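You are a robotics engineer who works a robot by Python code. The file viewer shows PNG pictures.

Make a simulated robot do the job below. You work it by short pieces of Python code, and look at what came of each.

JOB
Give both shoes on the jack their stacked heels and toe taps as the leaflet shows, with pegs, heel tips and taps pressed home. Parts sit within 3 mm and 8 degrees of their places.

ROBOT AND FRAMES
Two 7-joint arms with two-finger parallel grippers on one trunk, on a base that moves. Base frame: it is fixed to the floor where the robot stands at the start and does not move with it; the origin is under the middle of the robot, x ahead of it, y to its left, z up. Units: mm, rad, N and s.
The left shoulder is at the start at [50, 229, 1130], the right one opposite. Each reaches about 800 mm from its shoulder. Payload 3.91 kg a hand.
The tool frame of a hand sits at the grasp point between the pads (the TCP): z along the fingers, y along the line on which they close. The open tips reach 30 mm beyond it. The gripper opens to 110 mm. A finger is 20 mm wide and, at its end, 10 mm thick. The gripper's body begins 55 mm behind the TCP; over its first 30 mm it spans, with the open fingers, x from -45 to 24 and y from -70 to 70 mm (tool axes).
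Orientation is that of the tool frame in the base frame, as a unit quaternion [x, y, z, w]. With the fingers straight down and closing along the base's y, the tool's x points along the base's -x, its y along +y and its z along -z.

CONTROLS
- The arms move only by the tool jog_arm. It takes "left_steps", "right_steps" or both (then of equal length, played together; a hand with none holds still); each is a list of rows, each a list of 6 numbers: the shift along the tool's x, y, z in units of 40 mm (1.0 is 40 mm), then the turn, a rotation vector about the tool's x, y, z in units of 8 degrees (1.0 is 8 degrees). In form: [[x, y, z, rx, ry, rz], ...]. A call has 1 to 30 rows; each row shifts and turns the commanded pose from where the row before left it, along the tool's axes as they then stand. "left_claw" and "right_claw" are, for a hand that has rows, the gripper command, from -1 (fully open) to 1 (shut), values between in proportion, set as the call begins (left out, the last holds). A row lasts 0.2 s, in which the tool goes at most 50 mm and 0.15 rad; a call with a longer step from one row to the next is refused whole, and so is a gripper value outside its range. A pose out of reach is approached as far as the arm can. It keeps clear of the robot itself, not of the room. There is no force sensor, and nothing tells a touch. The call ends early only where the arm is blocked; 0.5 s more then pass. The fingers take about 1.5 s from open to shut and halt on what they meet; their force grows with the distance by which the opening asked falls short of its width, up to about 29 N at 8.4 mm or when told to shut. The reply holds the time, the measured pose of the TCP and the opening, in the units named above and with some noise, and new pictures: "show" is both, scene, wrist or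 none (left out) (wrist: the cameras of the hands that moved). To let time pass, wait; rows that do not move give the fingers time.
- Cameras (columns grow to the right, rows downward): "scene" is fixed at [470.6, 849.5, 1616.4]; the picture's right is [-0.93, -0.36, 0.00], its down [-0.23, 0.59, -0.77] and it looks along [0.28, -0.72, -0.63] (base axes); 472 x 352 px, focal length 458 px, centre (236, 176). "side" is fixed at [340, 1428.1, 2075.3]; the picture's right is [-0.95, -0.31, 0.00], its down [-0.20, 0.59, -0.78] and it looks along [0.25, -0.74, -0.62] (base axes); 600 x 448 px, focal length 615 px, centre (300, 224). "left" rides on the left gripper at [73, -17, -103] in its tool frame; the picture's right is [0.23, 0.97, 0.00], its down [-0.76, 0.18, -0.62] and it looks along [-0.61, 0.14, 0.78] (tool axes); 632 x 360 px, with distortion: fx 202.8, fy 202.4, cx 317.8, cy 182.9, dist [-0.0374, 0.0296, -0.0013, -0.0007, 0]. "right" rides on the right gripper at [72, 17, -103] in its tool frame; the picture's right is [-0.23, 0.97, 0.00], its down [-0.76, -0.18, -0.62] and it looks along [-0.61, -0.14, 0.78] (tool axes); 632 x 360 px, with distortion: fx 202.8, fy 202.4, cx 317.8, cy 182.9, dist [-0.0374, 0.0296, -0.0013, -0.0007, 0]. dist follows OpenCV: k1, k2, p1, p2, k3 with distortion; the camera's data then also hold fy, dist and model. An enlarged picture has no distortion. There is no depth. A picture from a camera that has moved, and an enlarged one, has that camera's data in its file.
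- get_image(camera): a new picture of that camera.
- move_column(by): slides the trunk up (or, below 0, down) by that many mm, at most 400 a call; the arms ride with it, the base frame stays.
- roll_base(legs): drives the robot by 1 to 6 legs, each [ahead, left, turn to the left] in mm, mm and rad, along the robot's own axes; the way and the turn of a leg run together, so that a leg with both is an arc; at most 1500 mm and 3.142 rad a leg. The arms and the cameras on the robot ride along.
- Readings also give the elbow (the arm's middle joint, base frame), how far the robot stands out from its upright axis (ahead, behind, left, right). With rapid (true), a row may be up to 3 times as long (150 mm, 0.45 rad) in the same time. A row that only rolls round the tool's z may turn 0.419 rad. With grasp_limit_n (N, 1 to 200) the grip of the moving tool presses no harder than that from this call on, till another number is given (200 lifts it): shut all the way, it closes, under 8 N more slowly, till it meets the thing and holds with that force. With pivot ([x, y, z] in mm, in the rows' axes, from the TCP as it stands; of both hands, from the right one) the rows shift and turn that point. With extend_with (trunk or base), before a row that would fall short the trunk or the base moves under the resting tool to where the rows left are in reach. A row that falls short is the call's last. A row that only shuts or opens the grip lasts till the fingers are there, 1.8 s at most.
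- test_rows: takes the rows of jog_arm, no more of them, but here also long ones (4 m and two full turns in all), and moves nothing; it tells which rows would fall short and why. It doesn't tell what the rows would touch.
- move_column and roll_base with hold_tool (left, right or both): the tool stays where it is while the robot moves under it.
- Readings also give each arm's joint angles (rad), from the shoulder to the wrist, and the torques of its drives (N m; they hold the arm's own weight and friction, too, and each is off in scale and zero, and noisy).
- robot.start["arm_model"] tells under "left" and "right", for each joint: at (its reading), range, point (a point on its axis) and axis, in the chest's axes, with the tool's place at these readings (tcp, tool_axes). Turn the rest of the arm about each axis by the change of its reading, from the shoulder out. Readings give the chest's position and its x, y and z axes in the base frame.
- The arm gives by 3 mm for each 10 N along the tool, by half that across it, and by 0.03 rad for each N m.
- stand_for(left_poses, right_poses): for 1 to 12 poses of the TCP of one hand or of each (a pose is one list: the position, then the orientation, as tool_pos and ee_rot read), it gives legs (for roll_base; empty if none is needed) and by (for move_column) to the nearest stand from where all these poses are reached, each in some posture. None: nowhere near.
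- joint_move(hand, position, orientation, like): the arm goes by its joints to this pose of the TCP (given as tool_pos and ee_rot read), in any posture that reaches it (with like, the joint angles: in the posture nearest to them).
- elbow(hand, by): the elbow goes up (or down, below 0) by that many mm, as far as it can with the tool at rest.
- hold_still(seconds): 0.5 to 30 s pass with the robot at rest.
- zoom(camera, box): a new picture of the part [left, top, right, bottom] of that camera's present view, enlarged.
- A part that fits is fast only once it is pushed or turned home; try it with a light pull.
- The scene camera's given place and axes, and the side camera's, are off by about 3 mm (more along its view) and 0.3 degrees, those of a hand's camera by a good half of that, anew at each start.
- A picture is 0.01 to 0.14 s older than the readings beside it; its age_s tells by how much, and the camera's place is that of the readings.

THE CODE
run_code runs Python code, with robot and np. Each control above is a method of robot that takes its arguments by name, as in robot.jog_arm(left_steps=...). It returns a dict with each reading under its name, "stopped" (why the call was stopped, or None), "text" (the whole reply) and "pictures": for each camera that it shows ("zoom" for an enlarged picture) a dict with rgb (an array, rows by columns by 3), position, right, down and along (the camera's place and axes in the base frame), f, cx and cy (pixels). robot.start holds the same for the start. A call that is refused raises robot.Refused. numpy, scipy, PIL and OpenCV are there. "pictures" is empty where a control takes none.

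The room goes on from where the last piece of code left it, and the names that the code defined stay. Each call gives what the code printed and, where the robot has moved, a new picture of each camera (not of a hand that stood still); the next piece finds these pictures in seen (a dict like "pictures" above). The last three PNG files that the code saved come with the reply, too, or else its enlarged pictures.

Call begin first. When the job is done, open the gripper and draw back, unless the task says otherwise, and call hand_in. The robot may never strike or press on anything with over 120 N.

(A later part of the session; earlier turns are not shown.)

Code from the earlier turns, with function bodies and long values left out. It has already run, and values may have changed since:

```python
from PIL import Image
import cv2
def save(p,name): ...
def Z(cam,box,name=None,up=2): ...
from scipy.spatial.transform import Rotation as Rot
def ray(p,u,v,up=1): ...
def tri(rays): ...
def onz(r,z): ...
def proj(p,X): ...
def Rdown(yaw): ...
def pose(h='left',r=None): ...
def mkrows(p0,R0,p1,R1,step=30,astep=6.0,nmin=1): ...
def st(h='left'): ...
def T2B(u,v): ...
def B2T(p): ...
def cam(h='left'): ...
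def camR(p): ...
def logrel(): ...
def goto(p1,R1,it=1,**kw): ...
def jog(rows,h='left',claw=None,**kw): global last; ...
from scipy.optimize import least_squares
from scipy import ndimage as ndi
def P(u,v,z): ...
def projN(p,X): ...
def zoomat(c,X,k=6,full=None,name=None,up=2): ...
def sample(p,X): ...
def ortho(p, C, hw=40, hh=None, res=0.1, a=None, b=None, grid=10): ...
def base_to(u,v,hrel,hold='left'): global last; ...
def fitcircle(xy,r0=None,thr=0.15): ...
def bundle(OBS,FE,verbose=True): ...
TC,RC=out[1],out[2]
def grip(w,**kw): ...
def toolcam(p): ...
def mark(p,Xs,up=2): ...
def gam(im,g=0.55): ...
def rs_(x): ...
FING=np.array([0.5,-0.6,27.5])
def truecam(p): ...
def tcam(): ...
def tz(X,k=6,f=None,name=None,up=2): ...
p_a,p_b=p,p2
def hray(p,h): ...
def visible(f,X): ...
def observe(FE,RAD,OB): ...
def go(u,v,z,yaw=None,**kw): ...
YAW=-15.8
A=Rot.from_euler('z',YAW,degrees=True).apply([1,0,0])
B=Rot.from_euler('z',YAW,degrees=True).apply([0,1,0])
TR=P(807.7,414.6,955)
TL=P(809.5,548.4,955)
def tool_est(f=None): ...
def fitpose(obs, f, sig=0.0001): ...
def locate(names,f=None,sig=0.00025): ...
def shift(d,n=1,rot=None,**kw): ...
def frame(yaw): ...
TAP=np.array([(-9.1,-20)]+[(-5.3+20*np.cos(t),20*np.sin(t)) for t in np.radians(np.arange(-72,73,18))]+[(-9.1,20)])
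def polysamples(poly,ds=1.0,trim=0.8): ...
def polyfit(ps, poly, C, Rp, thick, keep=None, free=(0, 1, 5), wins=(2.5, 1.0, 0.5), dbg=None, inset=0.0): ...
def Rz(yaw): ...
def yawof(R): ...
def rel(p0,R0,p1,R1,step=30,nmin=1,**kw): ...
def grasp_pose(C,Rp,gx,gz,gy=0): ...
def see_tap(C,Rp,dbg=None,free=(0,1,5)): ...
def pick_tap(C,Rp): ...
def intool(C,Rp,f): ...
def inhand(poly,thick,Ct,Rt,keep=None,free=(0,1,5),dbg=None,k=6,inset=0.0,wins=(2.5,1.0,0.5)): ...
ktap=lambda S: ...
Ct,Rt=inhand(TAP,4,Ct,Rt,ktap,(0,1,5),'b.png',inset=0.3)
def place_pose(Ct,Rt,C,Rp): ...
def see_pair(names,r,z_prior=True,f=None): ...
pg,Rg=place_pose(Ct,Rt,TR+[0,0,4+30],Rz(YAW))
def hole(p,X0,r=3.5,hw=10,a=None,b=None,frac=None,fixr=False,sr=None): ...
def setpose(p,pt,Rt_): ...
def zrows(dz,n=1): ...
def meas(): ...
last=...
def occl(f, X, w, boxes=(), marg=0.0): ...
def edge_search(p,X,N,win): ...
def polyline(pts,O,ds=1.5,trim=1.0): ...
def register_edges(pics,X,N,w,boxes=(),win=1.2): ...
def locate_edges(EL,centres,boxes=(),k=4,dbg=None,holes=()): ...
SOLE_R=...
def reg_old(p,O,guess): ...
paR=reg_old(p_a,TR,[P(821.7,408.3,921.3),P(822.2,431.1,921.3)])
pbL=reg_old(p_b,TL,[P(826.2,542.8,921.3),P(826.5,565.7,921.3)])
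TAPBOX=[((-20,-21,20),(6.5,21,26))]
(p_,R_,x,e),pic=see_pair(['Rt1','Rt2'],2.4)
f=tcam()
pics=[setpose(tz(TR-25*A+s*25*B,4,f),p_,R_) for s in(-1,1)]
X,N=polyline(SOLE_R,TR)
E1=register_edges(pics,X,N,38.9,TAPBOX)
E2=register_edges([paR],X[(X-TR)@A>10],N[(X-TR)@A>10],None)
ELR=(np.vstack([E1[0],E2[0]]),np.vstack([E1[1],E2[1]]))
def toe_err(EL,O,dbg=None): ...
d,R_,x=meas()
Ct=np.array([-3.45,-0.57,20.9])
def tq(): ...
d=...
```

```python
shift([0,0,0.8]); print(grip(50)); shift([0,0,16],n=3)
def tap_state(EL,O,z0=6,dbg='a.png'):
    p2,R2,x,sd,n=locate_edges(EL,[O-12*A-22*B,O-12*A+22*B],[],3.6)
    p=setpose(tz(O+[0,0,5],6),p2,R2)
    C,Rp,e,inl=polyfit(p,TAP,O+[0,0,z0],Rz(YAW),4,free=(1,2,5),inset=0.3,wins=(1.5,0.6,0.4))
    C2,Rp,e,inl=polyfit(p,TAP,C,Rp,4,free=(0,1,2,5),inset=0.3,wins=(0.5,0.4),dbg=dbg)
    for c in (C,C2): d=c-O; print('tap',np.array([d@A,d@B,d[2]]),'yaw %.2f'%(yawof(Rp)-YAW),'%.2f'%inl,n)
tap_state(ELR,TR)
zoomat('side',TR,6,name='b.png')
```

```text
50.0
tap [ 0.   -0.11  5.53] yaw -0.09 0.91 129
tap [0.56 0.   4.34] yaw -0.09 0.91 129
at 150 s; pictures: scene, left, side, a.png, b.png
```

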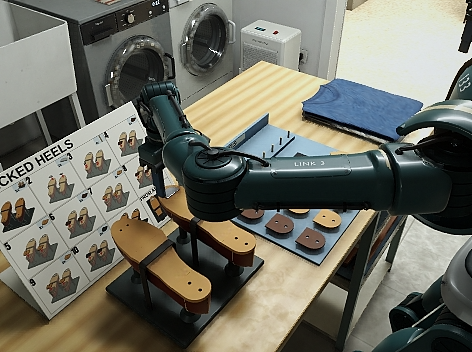

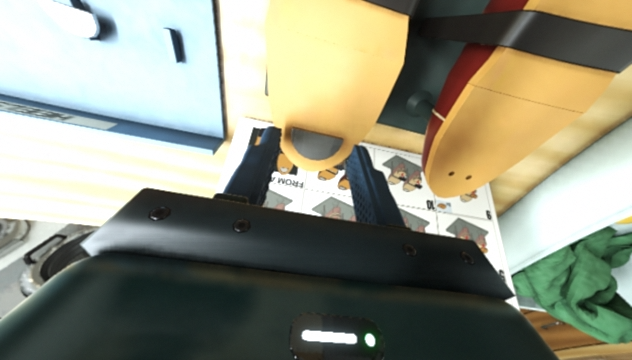

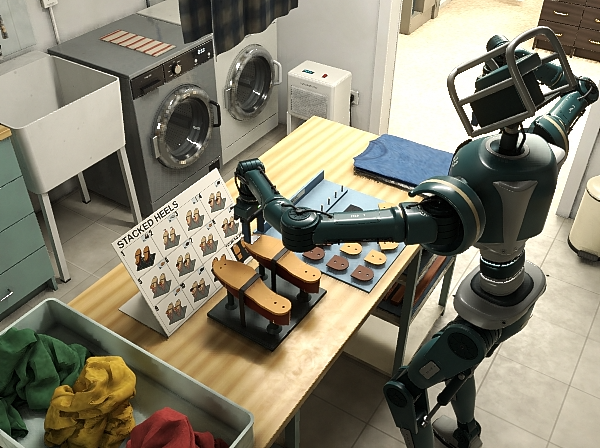

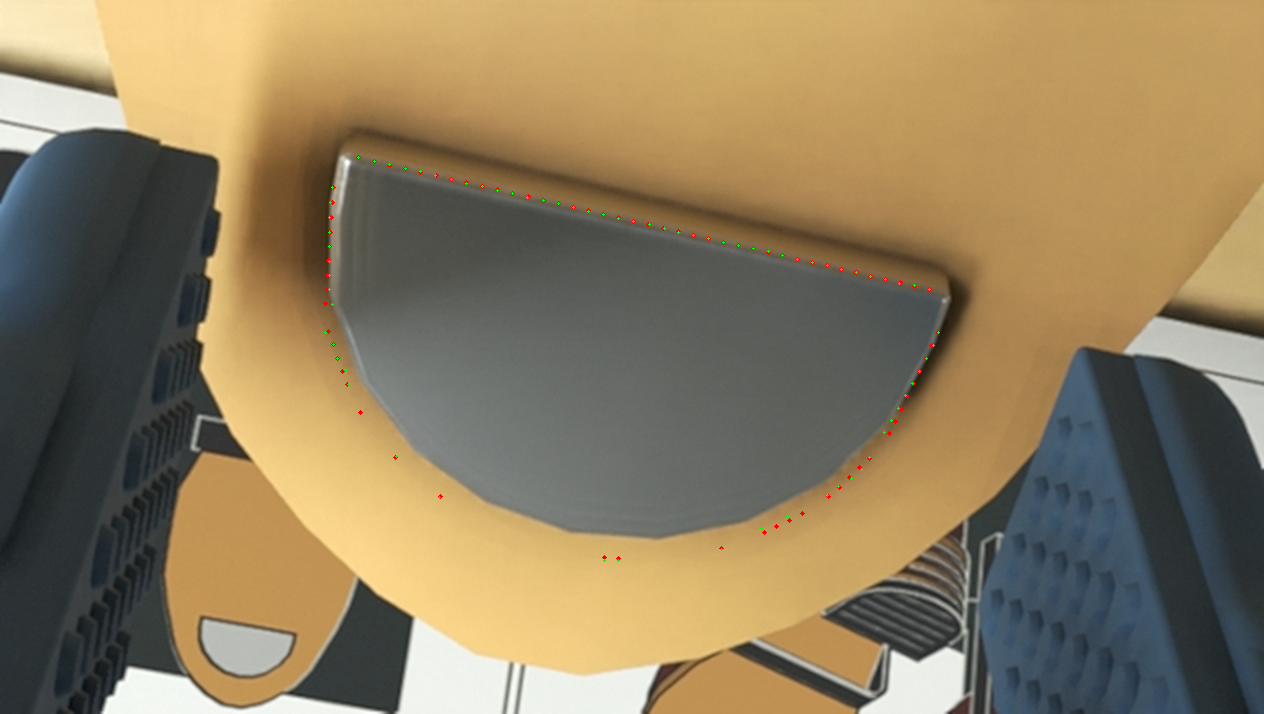

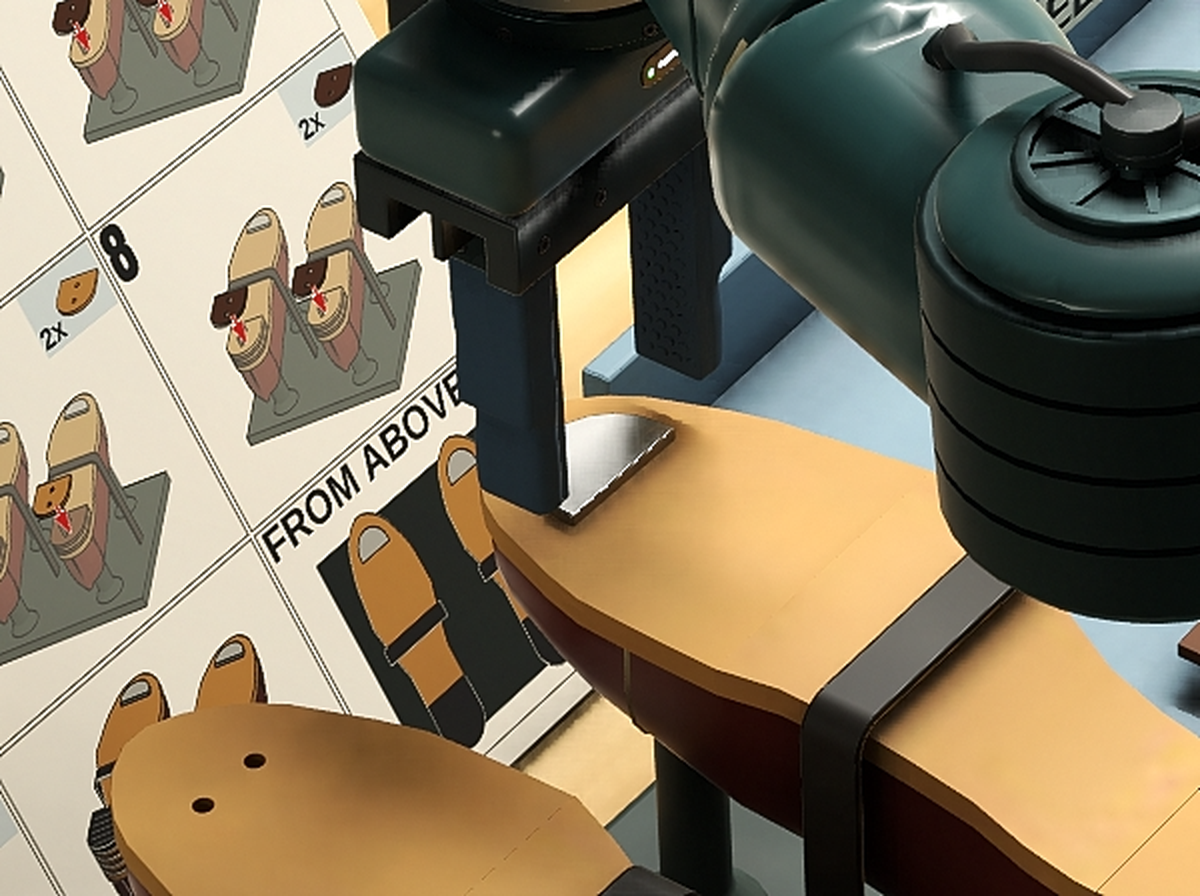

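```python
karc=lambda S:(S[:,4]>0)&(S[:,4]<9)
def tap_state(EL,O,z0=4,dbg='a.png'):
    p2,R2,x,sd,n=locate_edges(EL,[O-12*A-22*B,O-12*A+22*B],[],3.6)
    p=setpose(tz(O+[0,0,5],6),p2,R2)
    C,Rp,e,inl=polyfit(p,TAP,O+[0,0,z0],Rz(YAW),4,keep=karc,free=(1,2),inset=0.3,wins=(2,0.6,0.4),dbg=dbg)
    d=C-O; print('tap',np.array([d@A,d@B,d[2]]),'%.2f'%inl,n)
tap_state(ELR,TR)
def press(O,ztop,over,yaw=None,steps=(0.35,0.7,1.0),chk=None):
    # fingertips (shut) onto the top at ztop, then 'over' mm further
    R=Rdown(YAW if yaw is None else yaw); pg=np.array([O[0],O[1],ztop])-R.apply(FING)
    rel(*tool_est(),pg+[0,0,5],R,step=10); rel(*tool_est(),pg+[0,0,2],R); z=tool_est()[0][2]-pg[2]; t0=tq()
    for s in steps:
        shift([0,0,-over*s-z],n=3); z=-over*s
        p,R_=tool_est(); print('cmd %.1f'%z,'tip rel',B2T(p-pg),'dq',tq()-t0)
        if chk: chk()
    global last
    last=robot.hold_still(seconds=0.7); p,R_=tool_est(); print('held',B2T(p-pg),tq()-t0)
    shift([0,0,over+20],n=4)
print(grip(0))
press(TR,959,7)
grip(50); tap_state(ELR,TR); zoomat('side',TR,6,name='b.png')
```

```text
tap [0.   0.23 2.2 ] 0.95 128
0.2
cmd -2.4 tip rel [ 0.07 -1.02 -0.28] dq [-2.06  0.95 -0.74 -0.74 -0.5  -0.04 -0.06]
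cmd -4.9 tip rel [ 0.15 -1.32 -0.18] dq [-3.71  0.25 -1.5   0.44 -0.11  0.42  0.01]
cmd -7.0 tip rel [ 0.14 -1.33 -0.17] dq [-4.97 -0.81 -2.33 -0.03 -0.05  0.35 -0.04]
held [ 0.17 -1.32 -0.18] [-4.69 -0.44 -2.46  0.26 -0.05  0.39  0.  ]
tap [-0.    0.15  2.45] 0.93 152
at 158 s; pictures: scene, left, side, a.png, b.png
```

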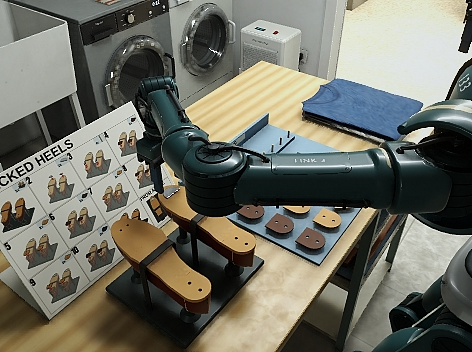

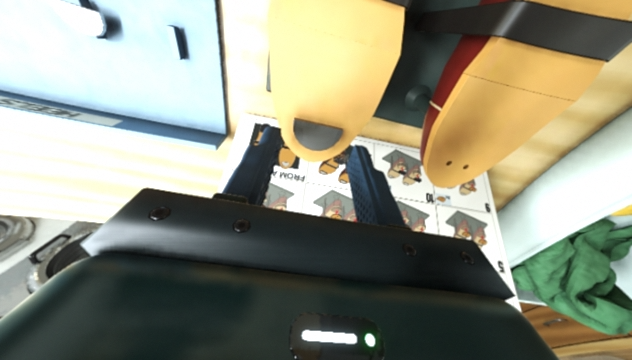

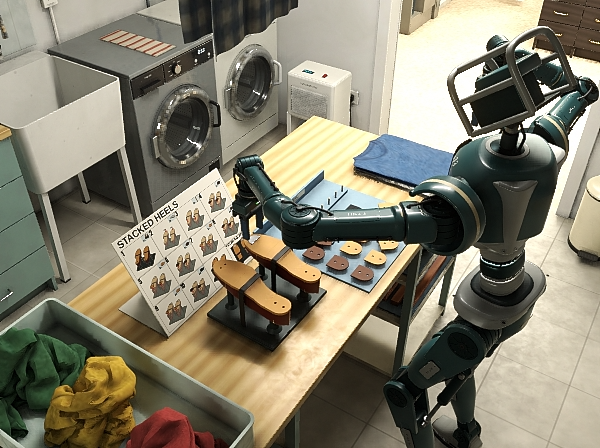

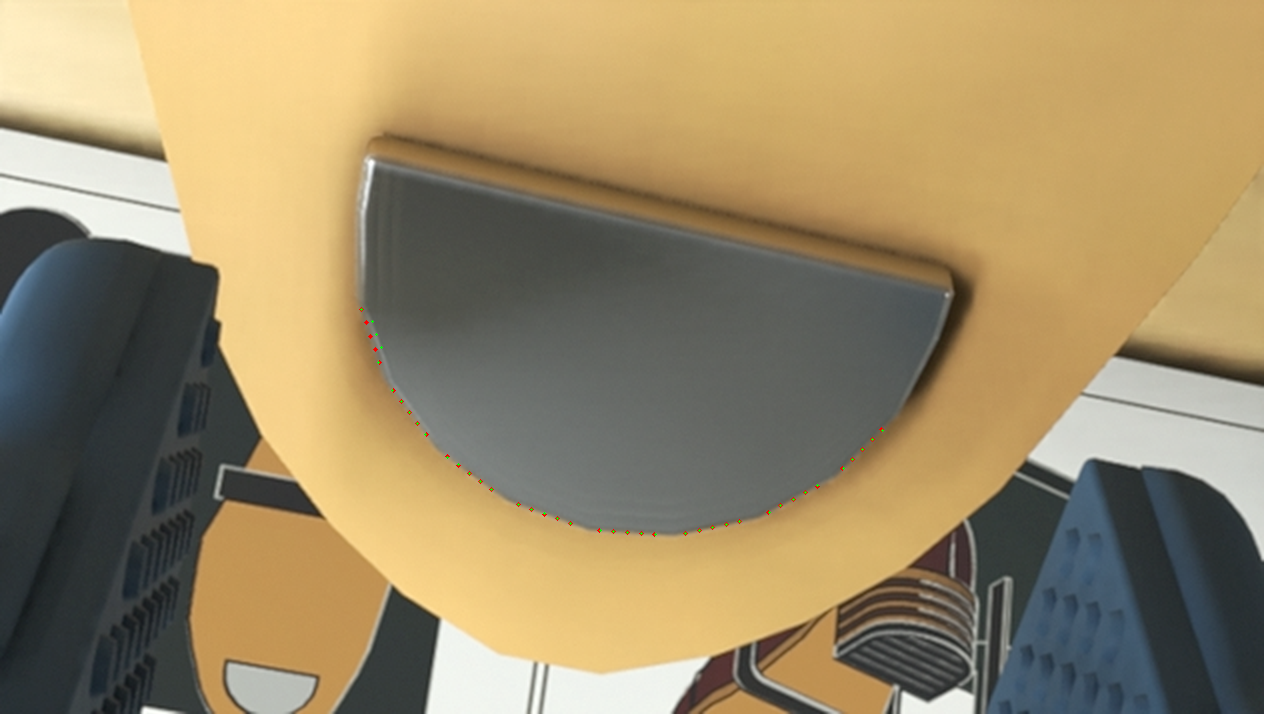

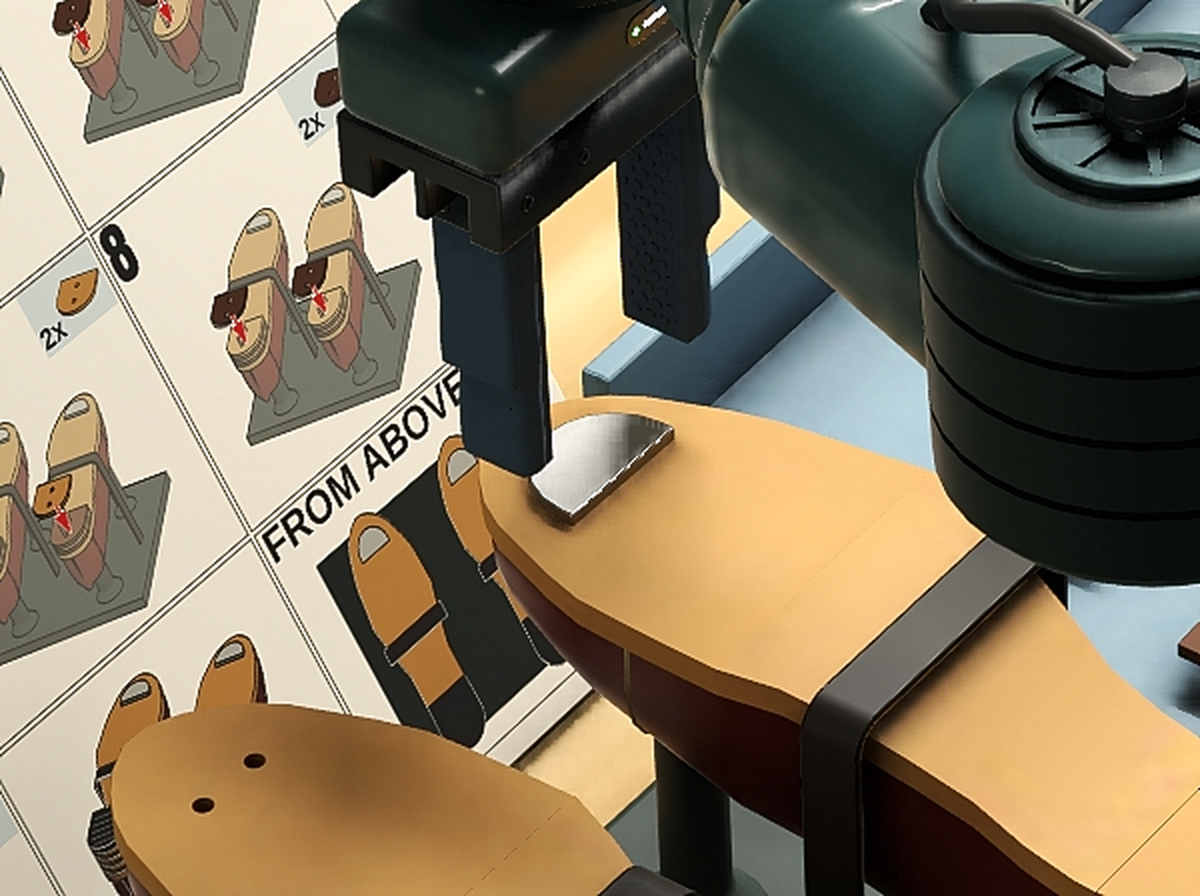

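```python
def toe_loc(EL,O,boxes=TAPBOX): return locate_edges(EL,[O-12*A-22*B,O-12*A+22*B],boxes,3.6)[:2]
def pull_tap(EL,O):
    global last
    pg,Rg=grasp_pose(O+[0,0,4],Rz(YAW),-4.5,-3.0)
    rel(*toe_loc(EL,O),pg+[0,0,5],Rg,step=10); rel(*toe_loc(EL,O),pg,Rg); print('at',B2T(toe_loc(EL,O)[0]-pg))
    grip(44); grip(0,grasp_limit_n=3); last=robot.hold_still(seconds=1.5); print('w',last['left_grip_width']); t0=tq()
    for i in range(3):
        shift([0,0,2.5],n=2); p2,R2=toe_loc(EL,O); p=setpose(tz(O+[0,0,5],6),p2,R2)
        C,Rp,e,inl=polyfit(p,TAP,O+[0,0,4]-0.6*A,Rz(YAW),4,keep=karc,free=(1,2),inset=0.3,wins=(3,0.6,0.4),dbg='a.png')
        print('hand',B2T(p2-pg),'tap z %.2f'%(C[2]-O[2]),'w',last['left_grip_width'],tq()-t0)
        if C[2]-O[2]>5.5: print('LOOSE'); shift([0,0,-2.5*(i+1)],n=3); break
    grip(50,grasp_limit_n=25); shift([0,0,15],n=2)
pull_tap(ELR,TR)
```

```text
at [0.14 0.07 0.31]
w 39.8
hand [0.37 0.48 1.94] tap z 3.66 w 39.9 [ 0.55  0.71  0.1   0.   -0.05 -0.15 -0.01]
hand [-0.29 -0.04  4.68] tap z 3.60 w 23.5 [-0.05  0.4  -0.16 -0.24 -0.19 -0.13 -0.01]
hand [-0.27 -0.14  7.04] tap z 3.04 w 0.0 [ 0.43  0.95 -0.03 -0.12 -0.17 -0.18 -0.02]
at 169 s; pictures: scene, left, side, a.png
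```

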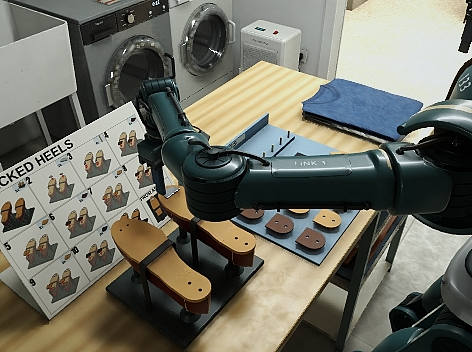

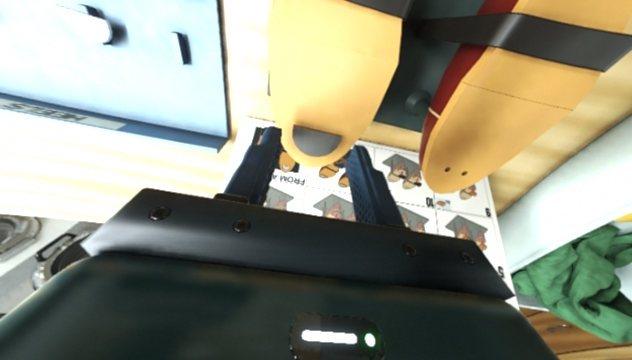

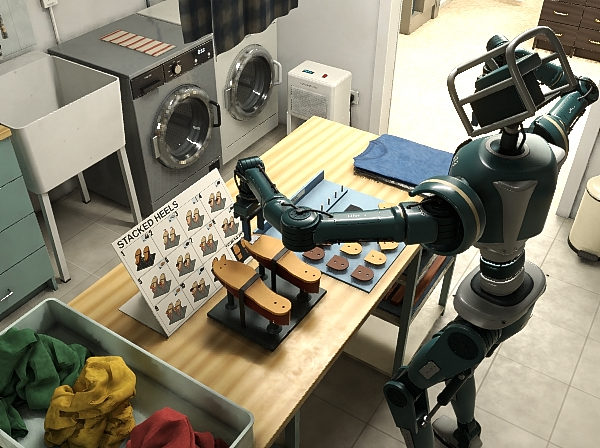

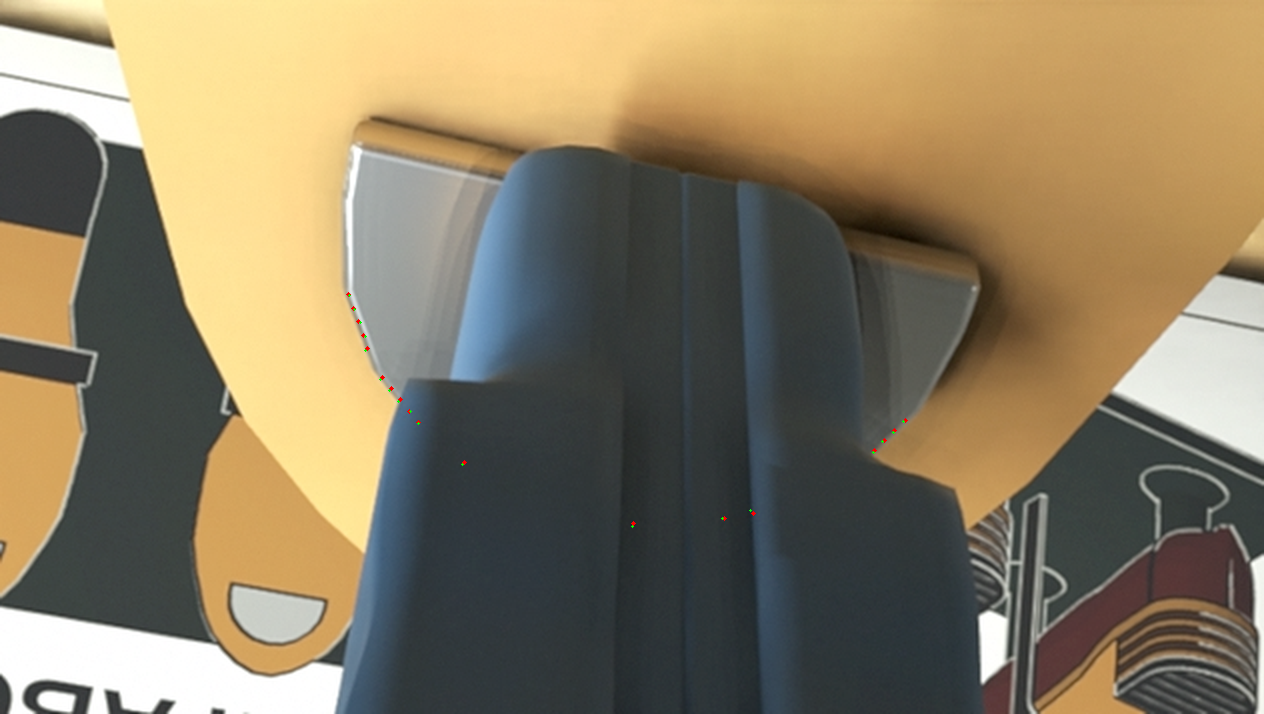

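```python
grip(0); press(TR,958.8,13,steps=(0.5,1.0))
go(800,415,1030,claw=1-2*56/110); go(785,157,1030); go(787,157,900,-14.2); go(787,157,874,-14.2)
C,Rp,f,inl=see_tap(P(792.6,157,826.7),Rz(-14.2),'a.png'); print(B2T(C),yawof(Rp),inl)
```

```text
cmd -6.5 tip rel [-0.96  0.77 -0.03] dq [-4.04 -0.91 -2.44 -0.46 -0.18  0.47 -0.01]
cmd -13.0 tip rel [-0.43  0.06 -0.02] dq [-10.1   -2.02  -5.23   0.34   0.07   1.19   0.07]
held [-0.41  0.03 -0.02] [-9.34 -2.14 -5.27  0.32  0.17  1.02  0.04]
[795.31 155.32 826.7 ] -14.097400666643082 0.8865979381443299
at 181 s; pictures: scene, left, side, a.png
```

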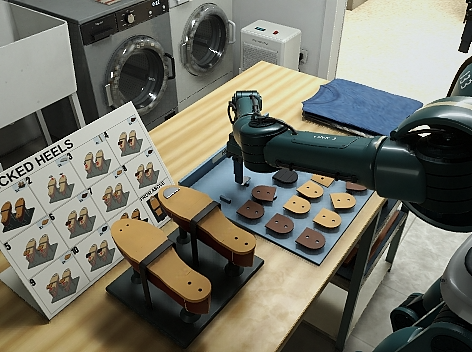

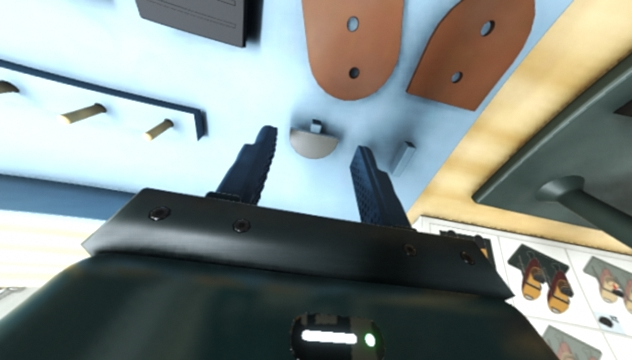

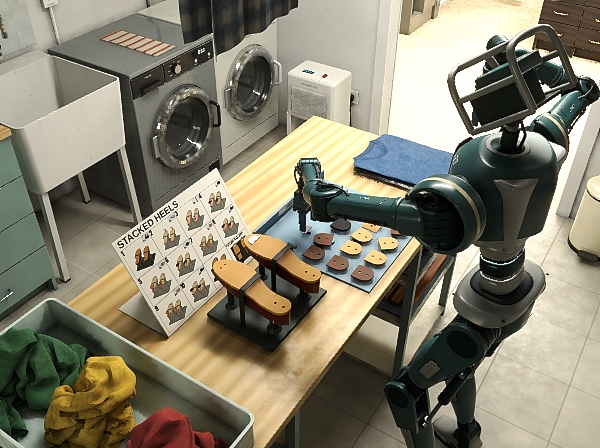

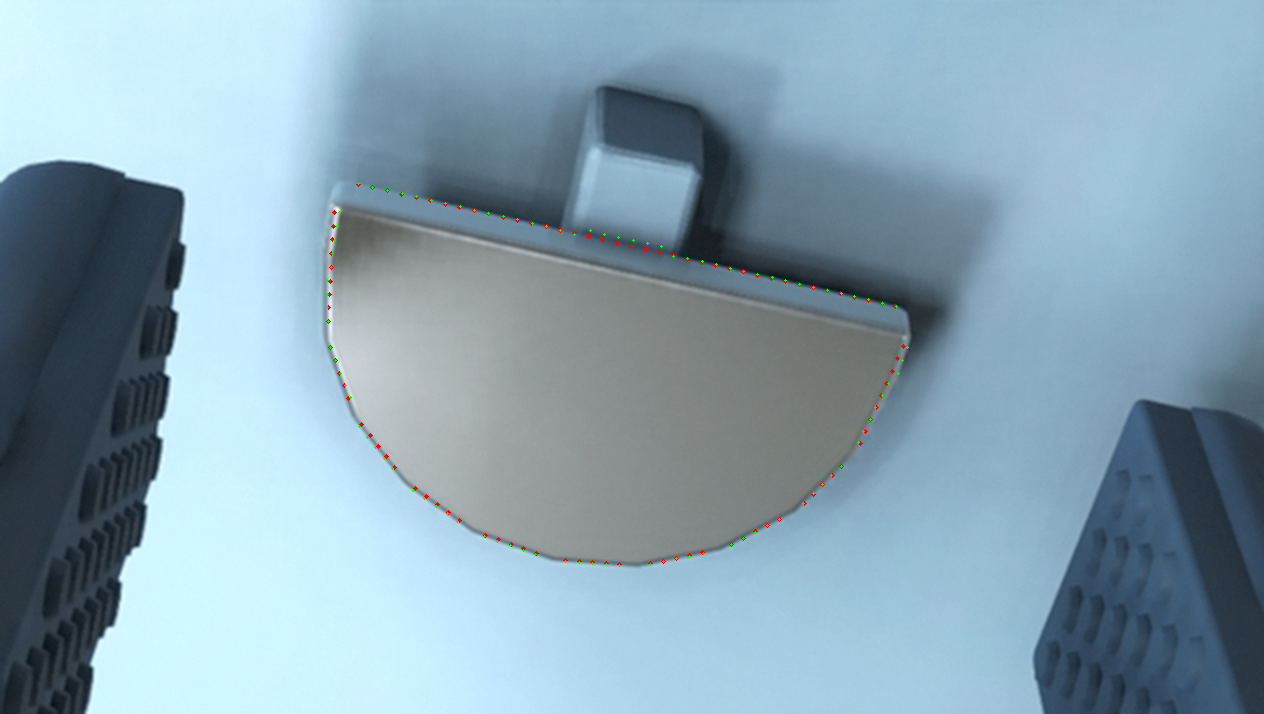

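```python
for h in [8,2]:
    C,Rp,f,inl=see_tap(C,Rp); pg,Rg=grasp_pose(C,Rp,-4,-6.0+h); rel(*f['tool'],pg,Rg,step=10)
for i in range(5):
    C,Rp,f,inl=see_tap(C,Rp); pg,Rg=grasp_pose(C,Rp,-4,-6.0); d=pg-f['tool'][0]; print(B2T(d),inl)
    if abs(B2T(d)[1])<0.7 and np.abs(d).max()<0.9: break
    shift(d*0.7)
print(grip(45)); print(grip(0,grasp_limit_n=25)); last=robot.hold_still(seconds=0.5)
C,Rp,f,inl=see_tap(C,Rp); Ct,Rt=intool(C,Rp,f); print(Ct,inl)
shift([0,0,12],n=3); shift([0,0,30])
Ct,Rt=inhand(TAP,4,Ct,Rt,ktap,(0,1,5),inset=0.3,wins=(0.7,0.4))
C2,R2=inhand(TAP,4,Ct,Rt,ktap,(0,1,2,5),'a.png',inset=0.3,wins=(0.5,0.4)); Ct=(Ct+C2)/2
go(788,157,1030); go(800,548,1030)
pg,Rg=place_pose(Ct,Rt,TL+[0,0,4+30],Rz(YAW)); rel(*pose(),pg,Rg); st()
(p_,R_,x,e),pic=see_pair(['Lt1','Lt2'],2.45); print(B2T(p_-pg),x,e)
f=tcam(); pics=[setpose(tz(TL-25*A+s*25*B,4,f),p_,R_) for s in(-1,1)]
SOLE_L=[(a,-b) for a,b in SOLE_R][::-1]
X,N=polyline(SOLE_L,TL)
E1=register_edges(pics,X,N,38.9,TAPBOX); E2=register_edges([pbL],X[(X-TL)@A>10],N[(X-TL)@A>10],None)
ELL=(np.vstack([E1[0],E2[0]]),np.vstack([E1[1],E2[1]])); print(len(E1[0]),len(E2[0]))
print(B2T(p_+R_.apply(Ct)-TL)); toe_err(ELL,TL,'b.png')
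```

```text
[-0.03 -1.03 -2.54] 0.865979381443299
[-1.2   0.16  0.8 ] 0.8969072164948454
[-1.22  0.47  0.59] 0.845360824742268
[ 1.45  0.63 -1.33] 0.9278350515463918
[-0.09 -0.48  0.01] 0.8865979381443299
45.1
39.3
[-3.5  -0.66 21.02] 0.845360824742268
in hand [-2.83  0.24 21.02] [ 0.    0.2  -1.05] 0.62 w 39.9
in hand [-2.26  0.4  21.06] [0.   0.2  0.68] 0.81 w 39.9
left [ 920.3  320.6 1009.6] [0.145, 0.989, 0.001, -0.003] w 0.3 q [1.438, 1.031, -1.494, 1.124, 1.527, -1.513, 0.241] elb [652.2, 454.5, 1222.7] chest [245.5, 111.3, 1241.4]
[-0.26  0.18  0.13] [ 0.6  -0.05 -0.3  -0.    0.    0.  ] 0.3427657619108445
67 36
[-0.44  0.23 34.1 ]
tap top rel [-0.56  0.17 34.19] sd [0.21 0.07 0.17] 116 rot [0.24 0.43 0.15]
at 194 s; pictures: scene, left, side, a.png, b.png
```

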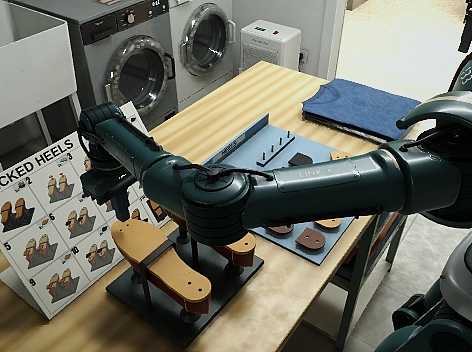

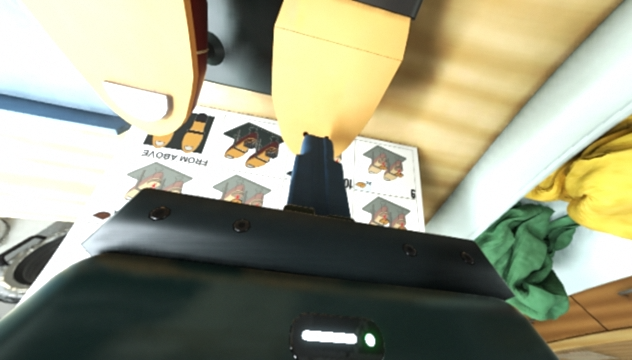

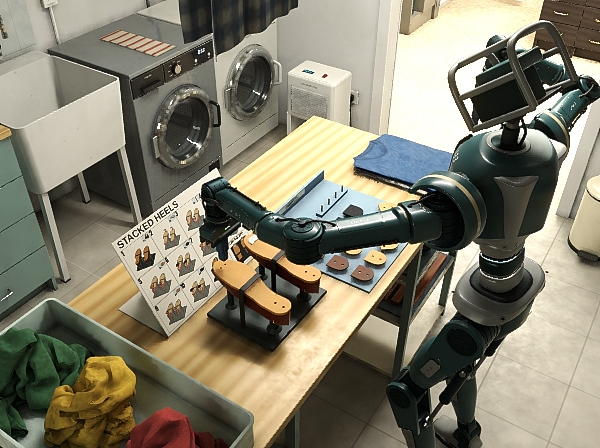

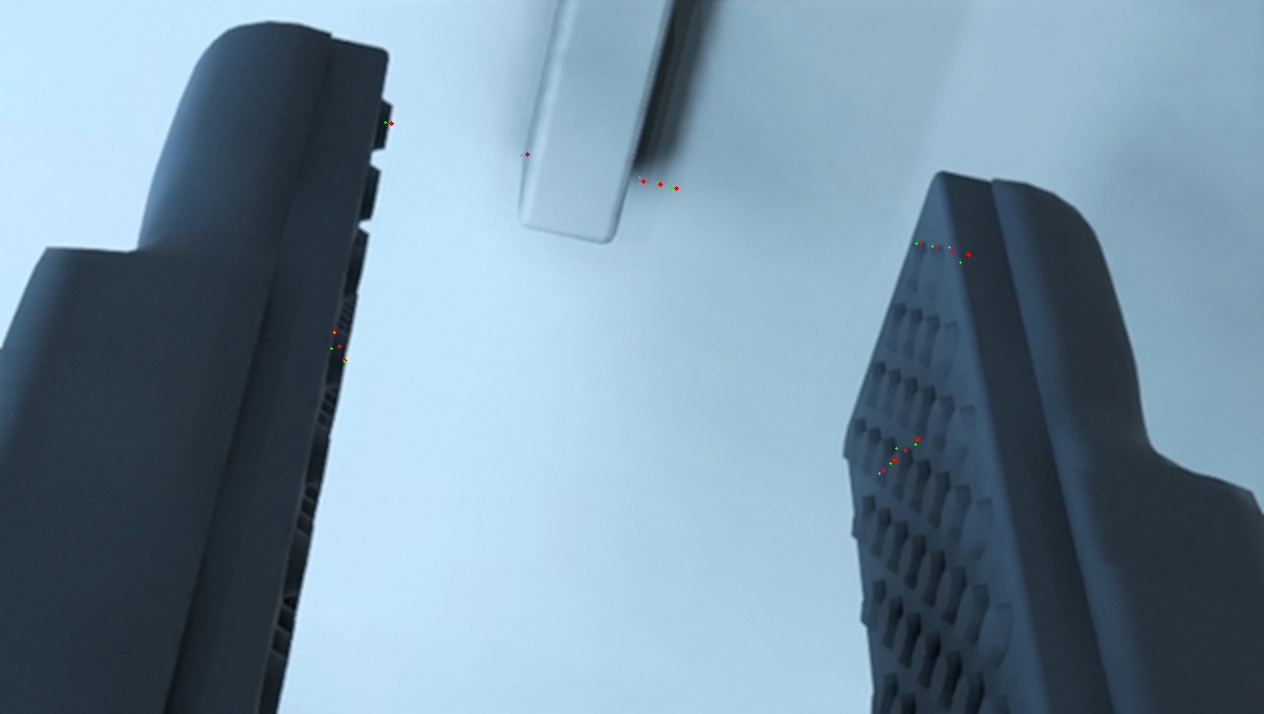

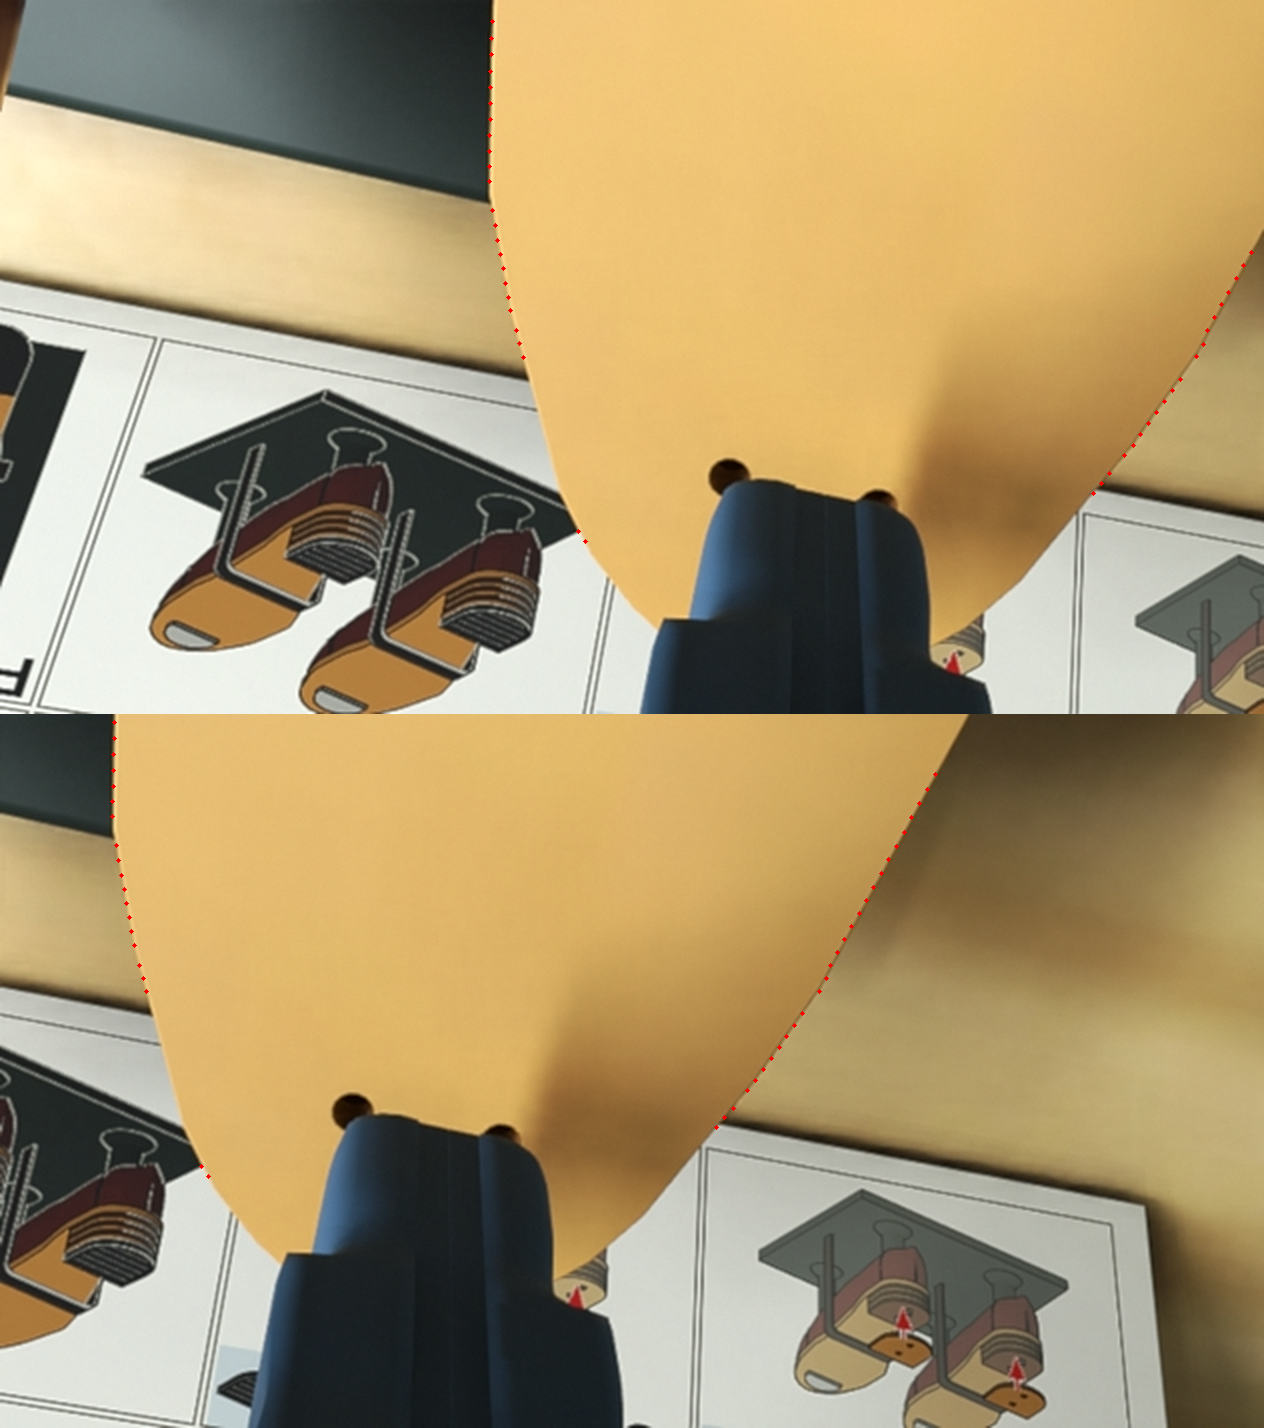

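```python
go(800,548,1030); go(700,200,1030,claw=-1); go(700,200,980)
Z('left',[170,20,470,190],'a.png')
```

```text
at 198 s; pictures: scene, left, side, a.png
```

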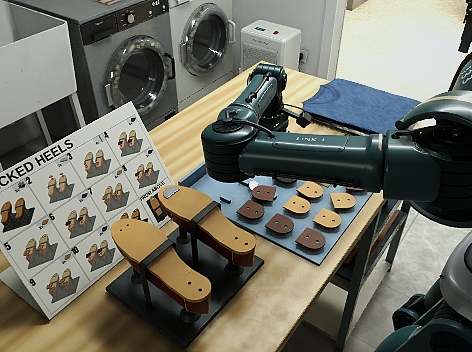

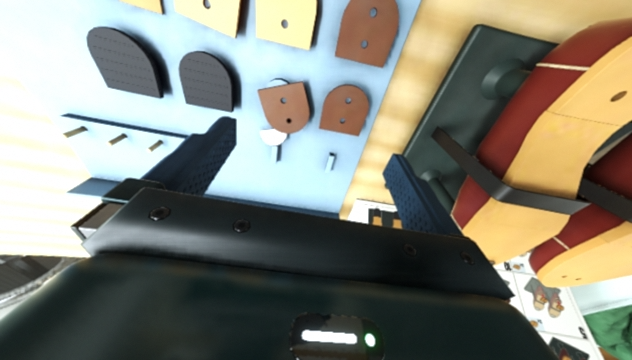

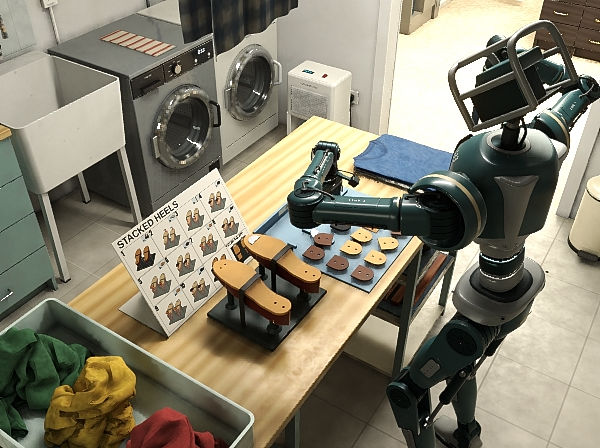

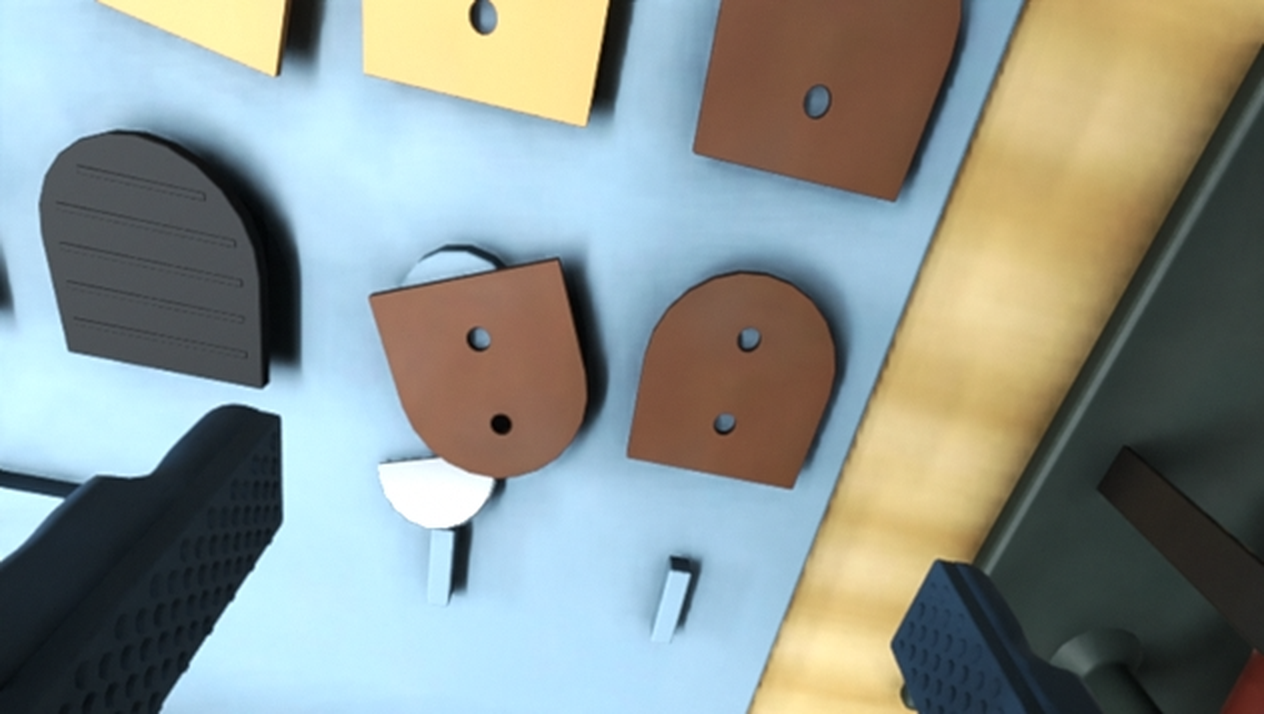

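```python
go(780,160,900); f=tcam(); K1=tz(P(764,150,820),6,f,'a.png')
go(820,190,895); f=tcam(); K2=tz(P(764,150,820),5,f,'b.png')
go(790,150,905); go(790,120,905,50); f=tcam(); K3=tz(P(764,150,820),5,f,'c.png'); print(B2T(f['position'])); st()
```

```text
[ 773.25   47.3  1009.28]
left [792.6 -88.7 905.6] [-0.425, 0.905, 0.005, -0.001] w 109.8 q [1.309, 0.07, -1.553, 0.775, 1.389, -1.395, 2.035] elb [658.2, 171.7, 1152.3] chest [243.0, 111.9, 1236.2]
at 204 s; pictures: scene, left, side, a.png, b.png, c.png
```

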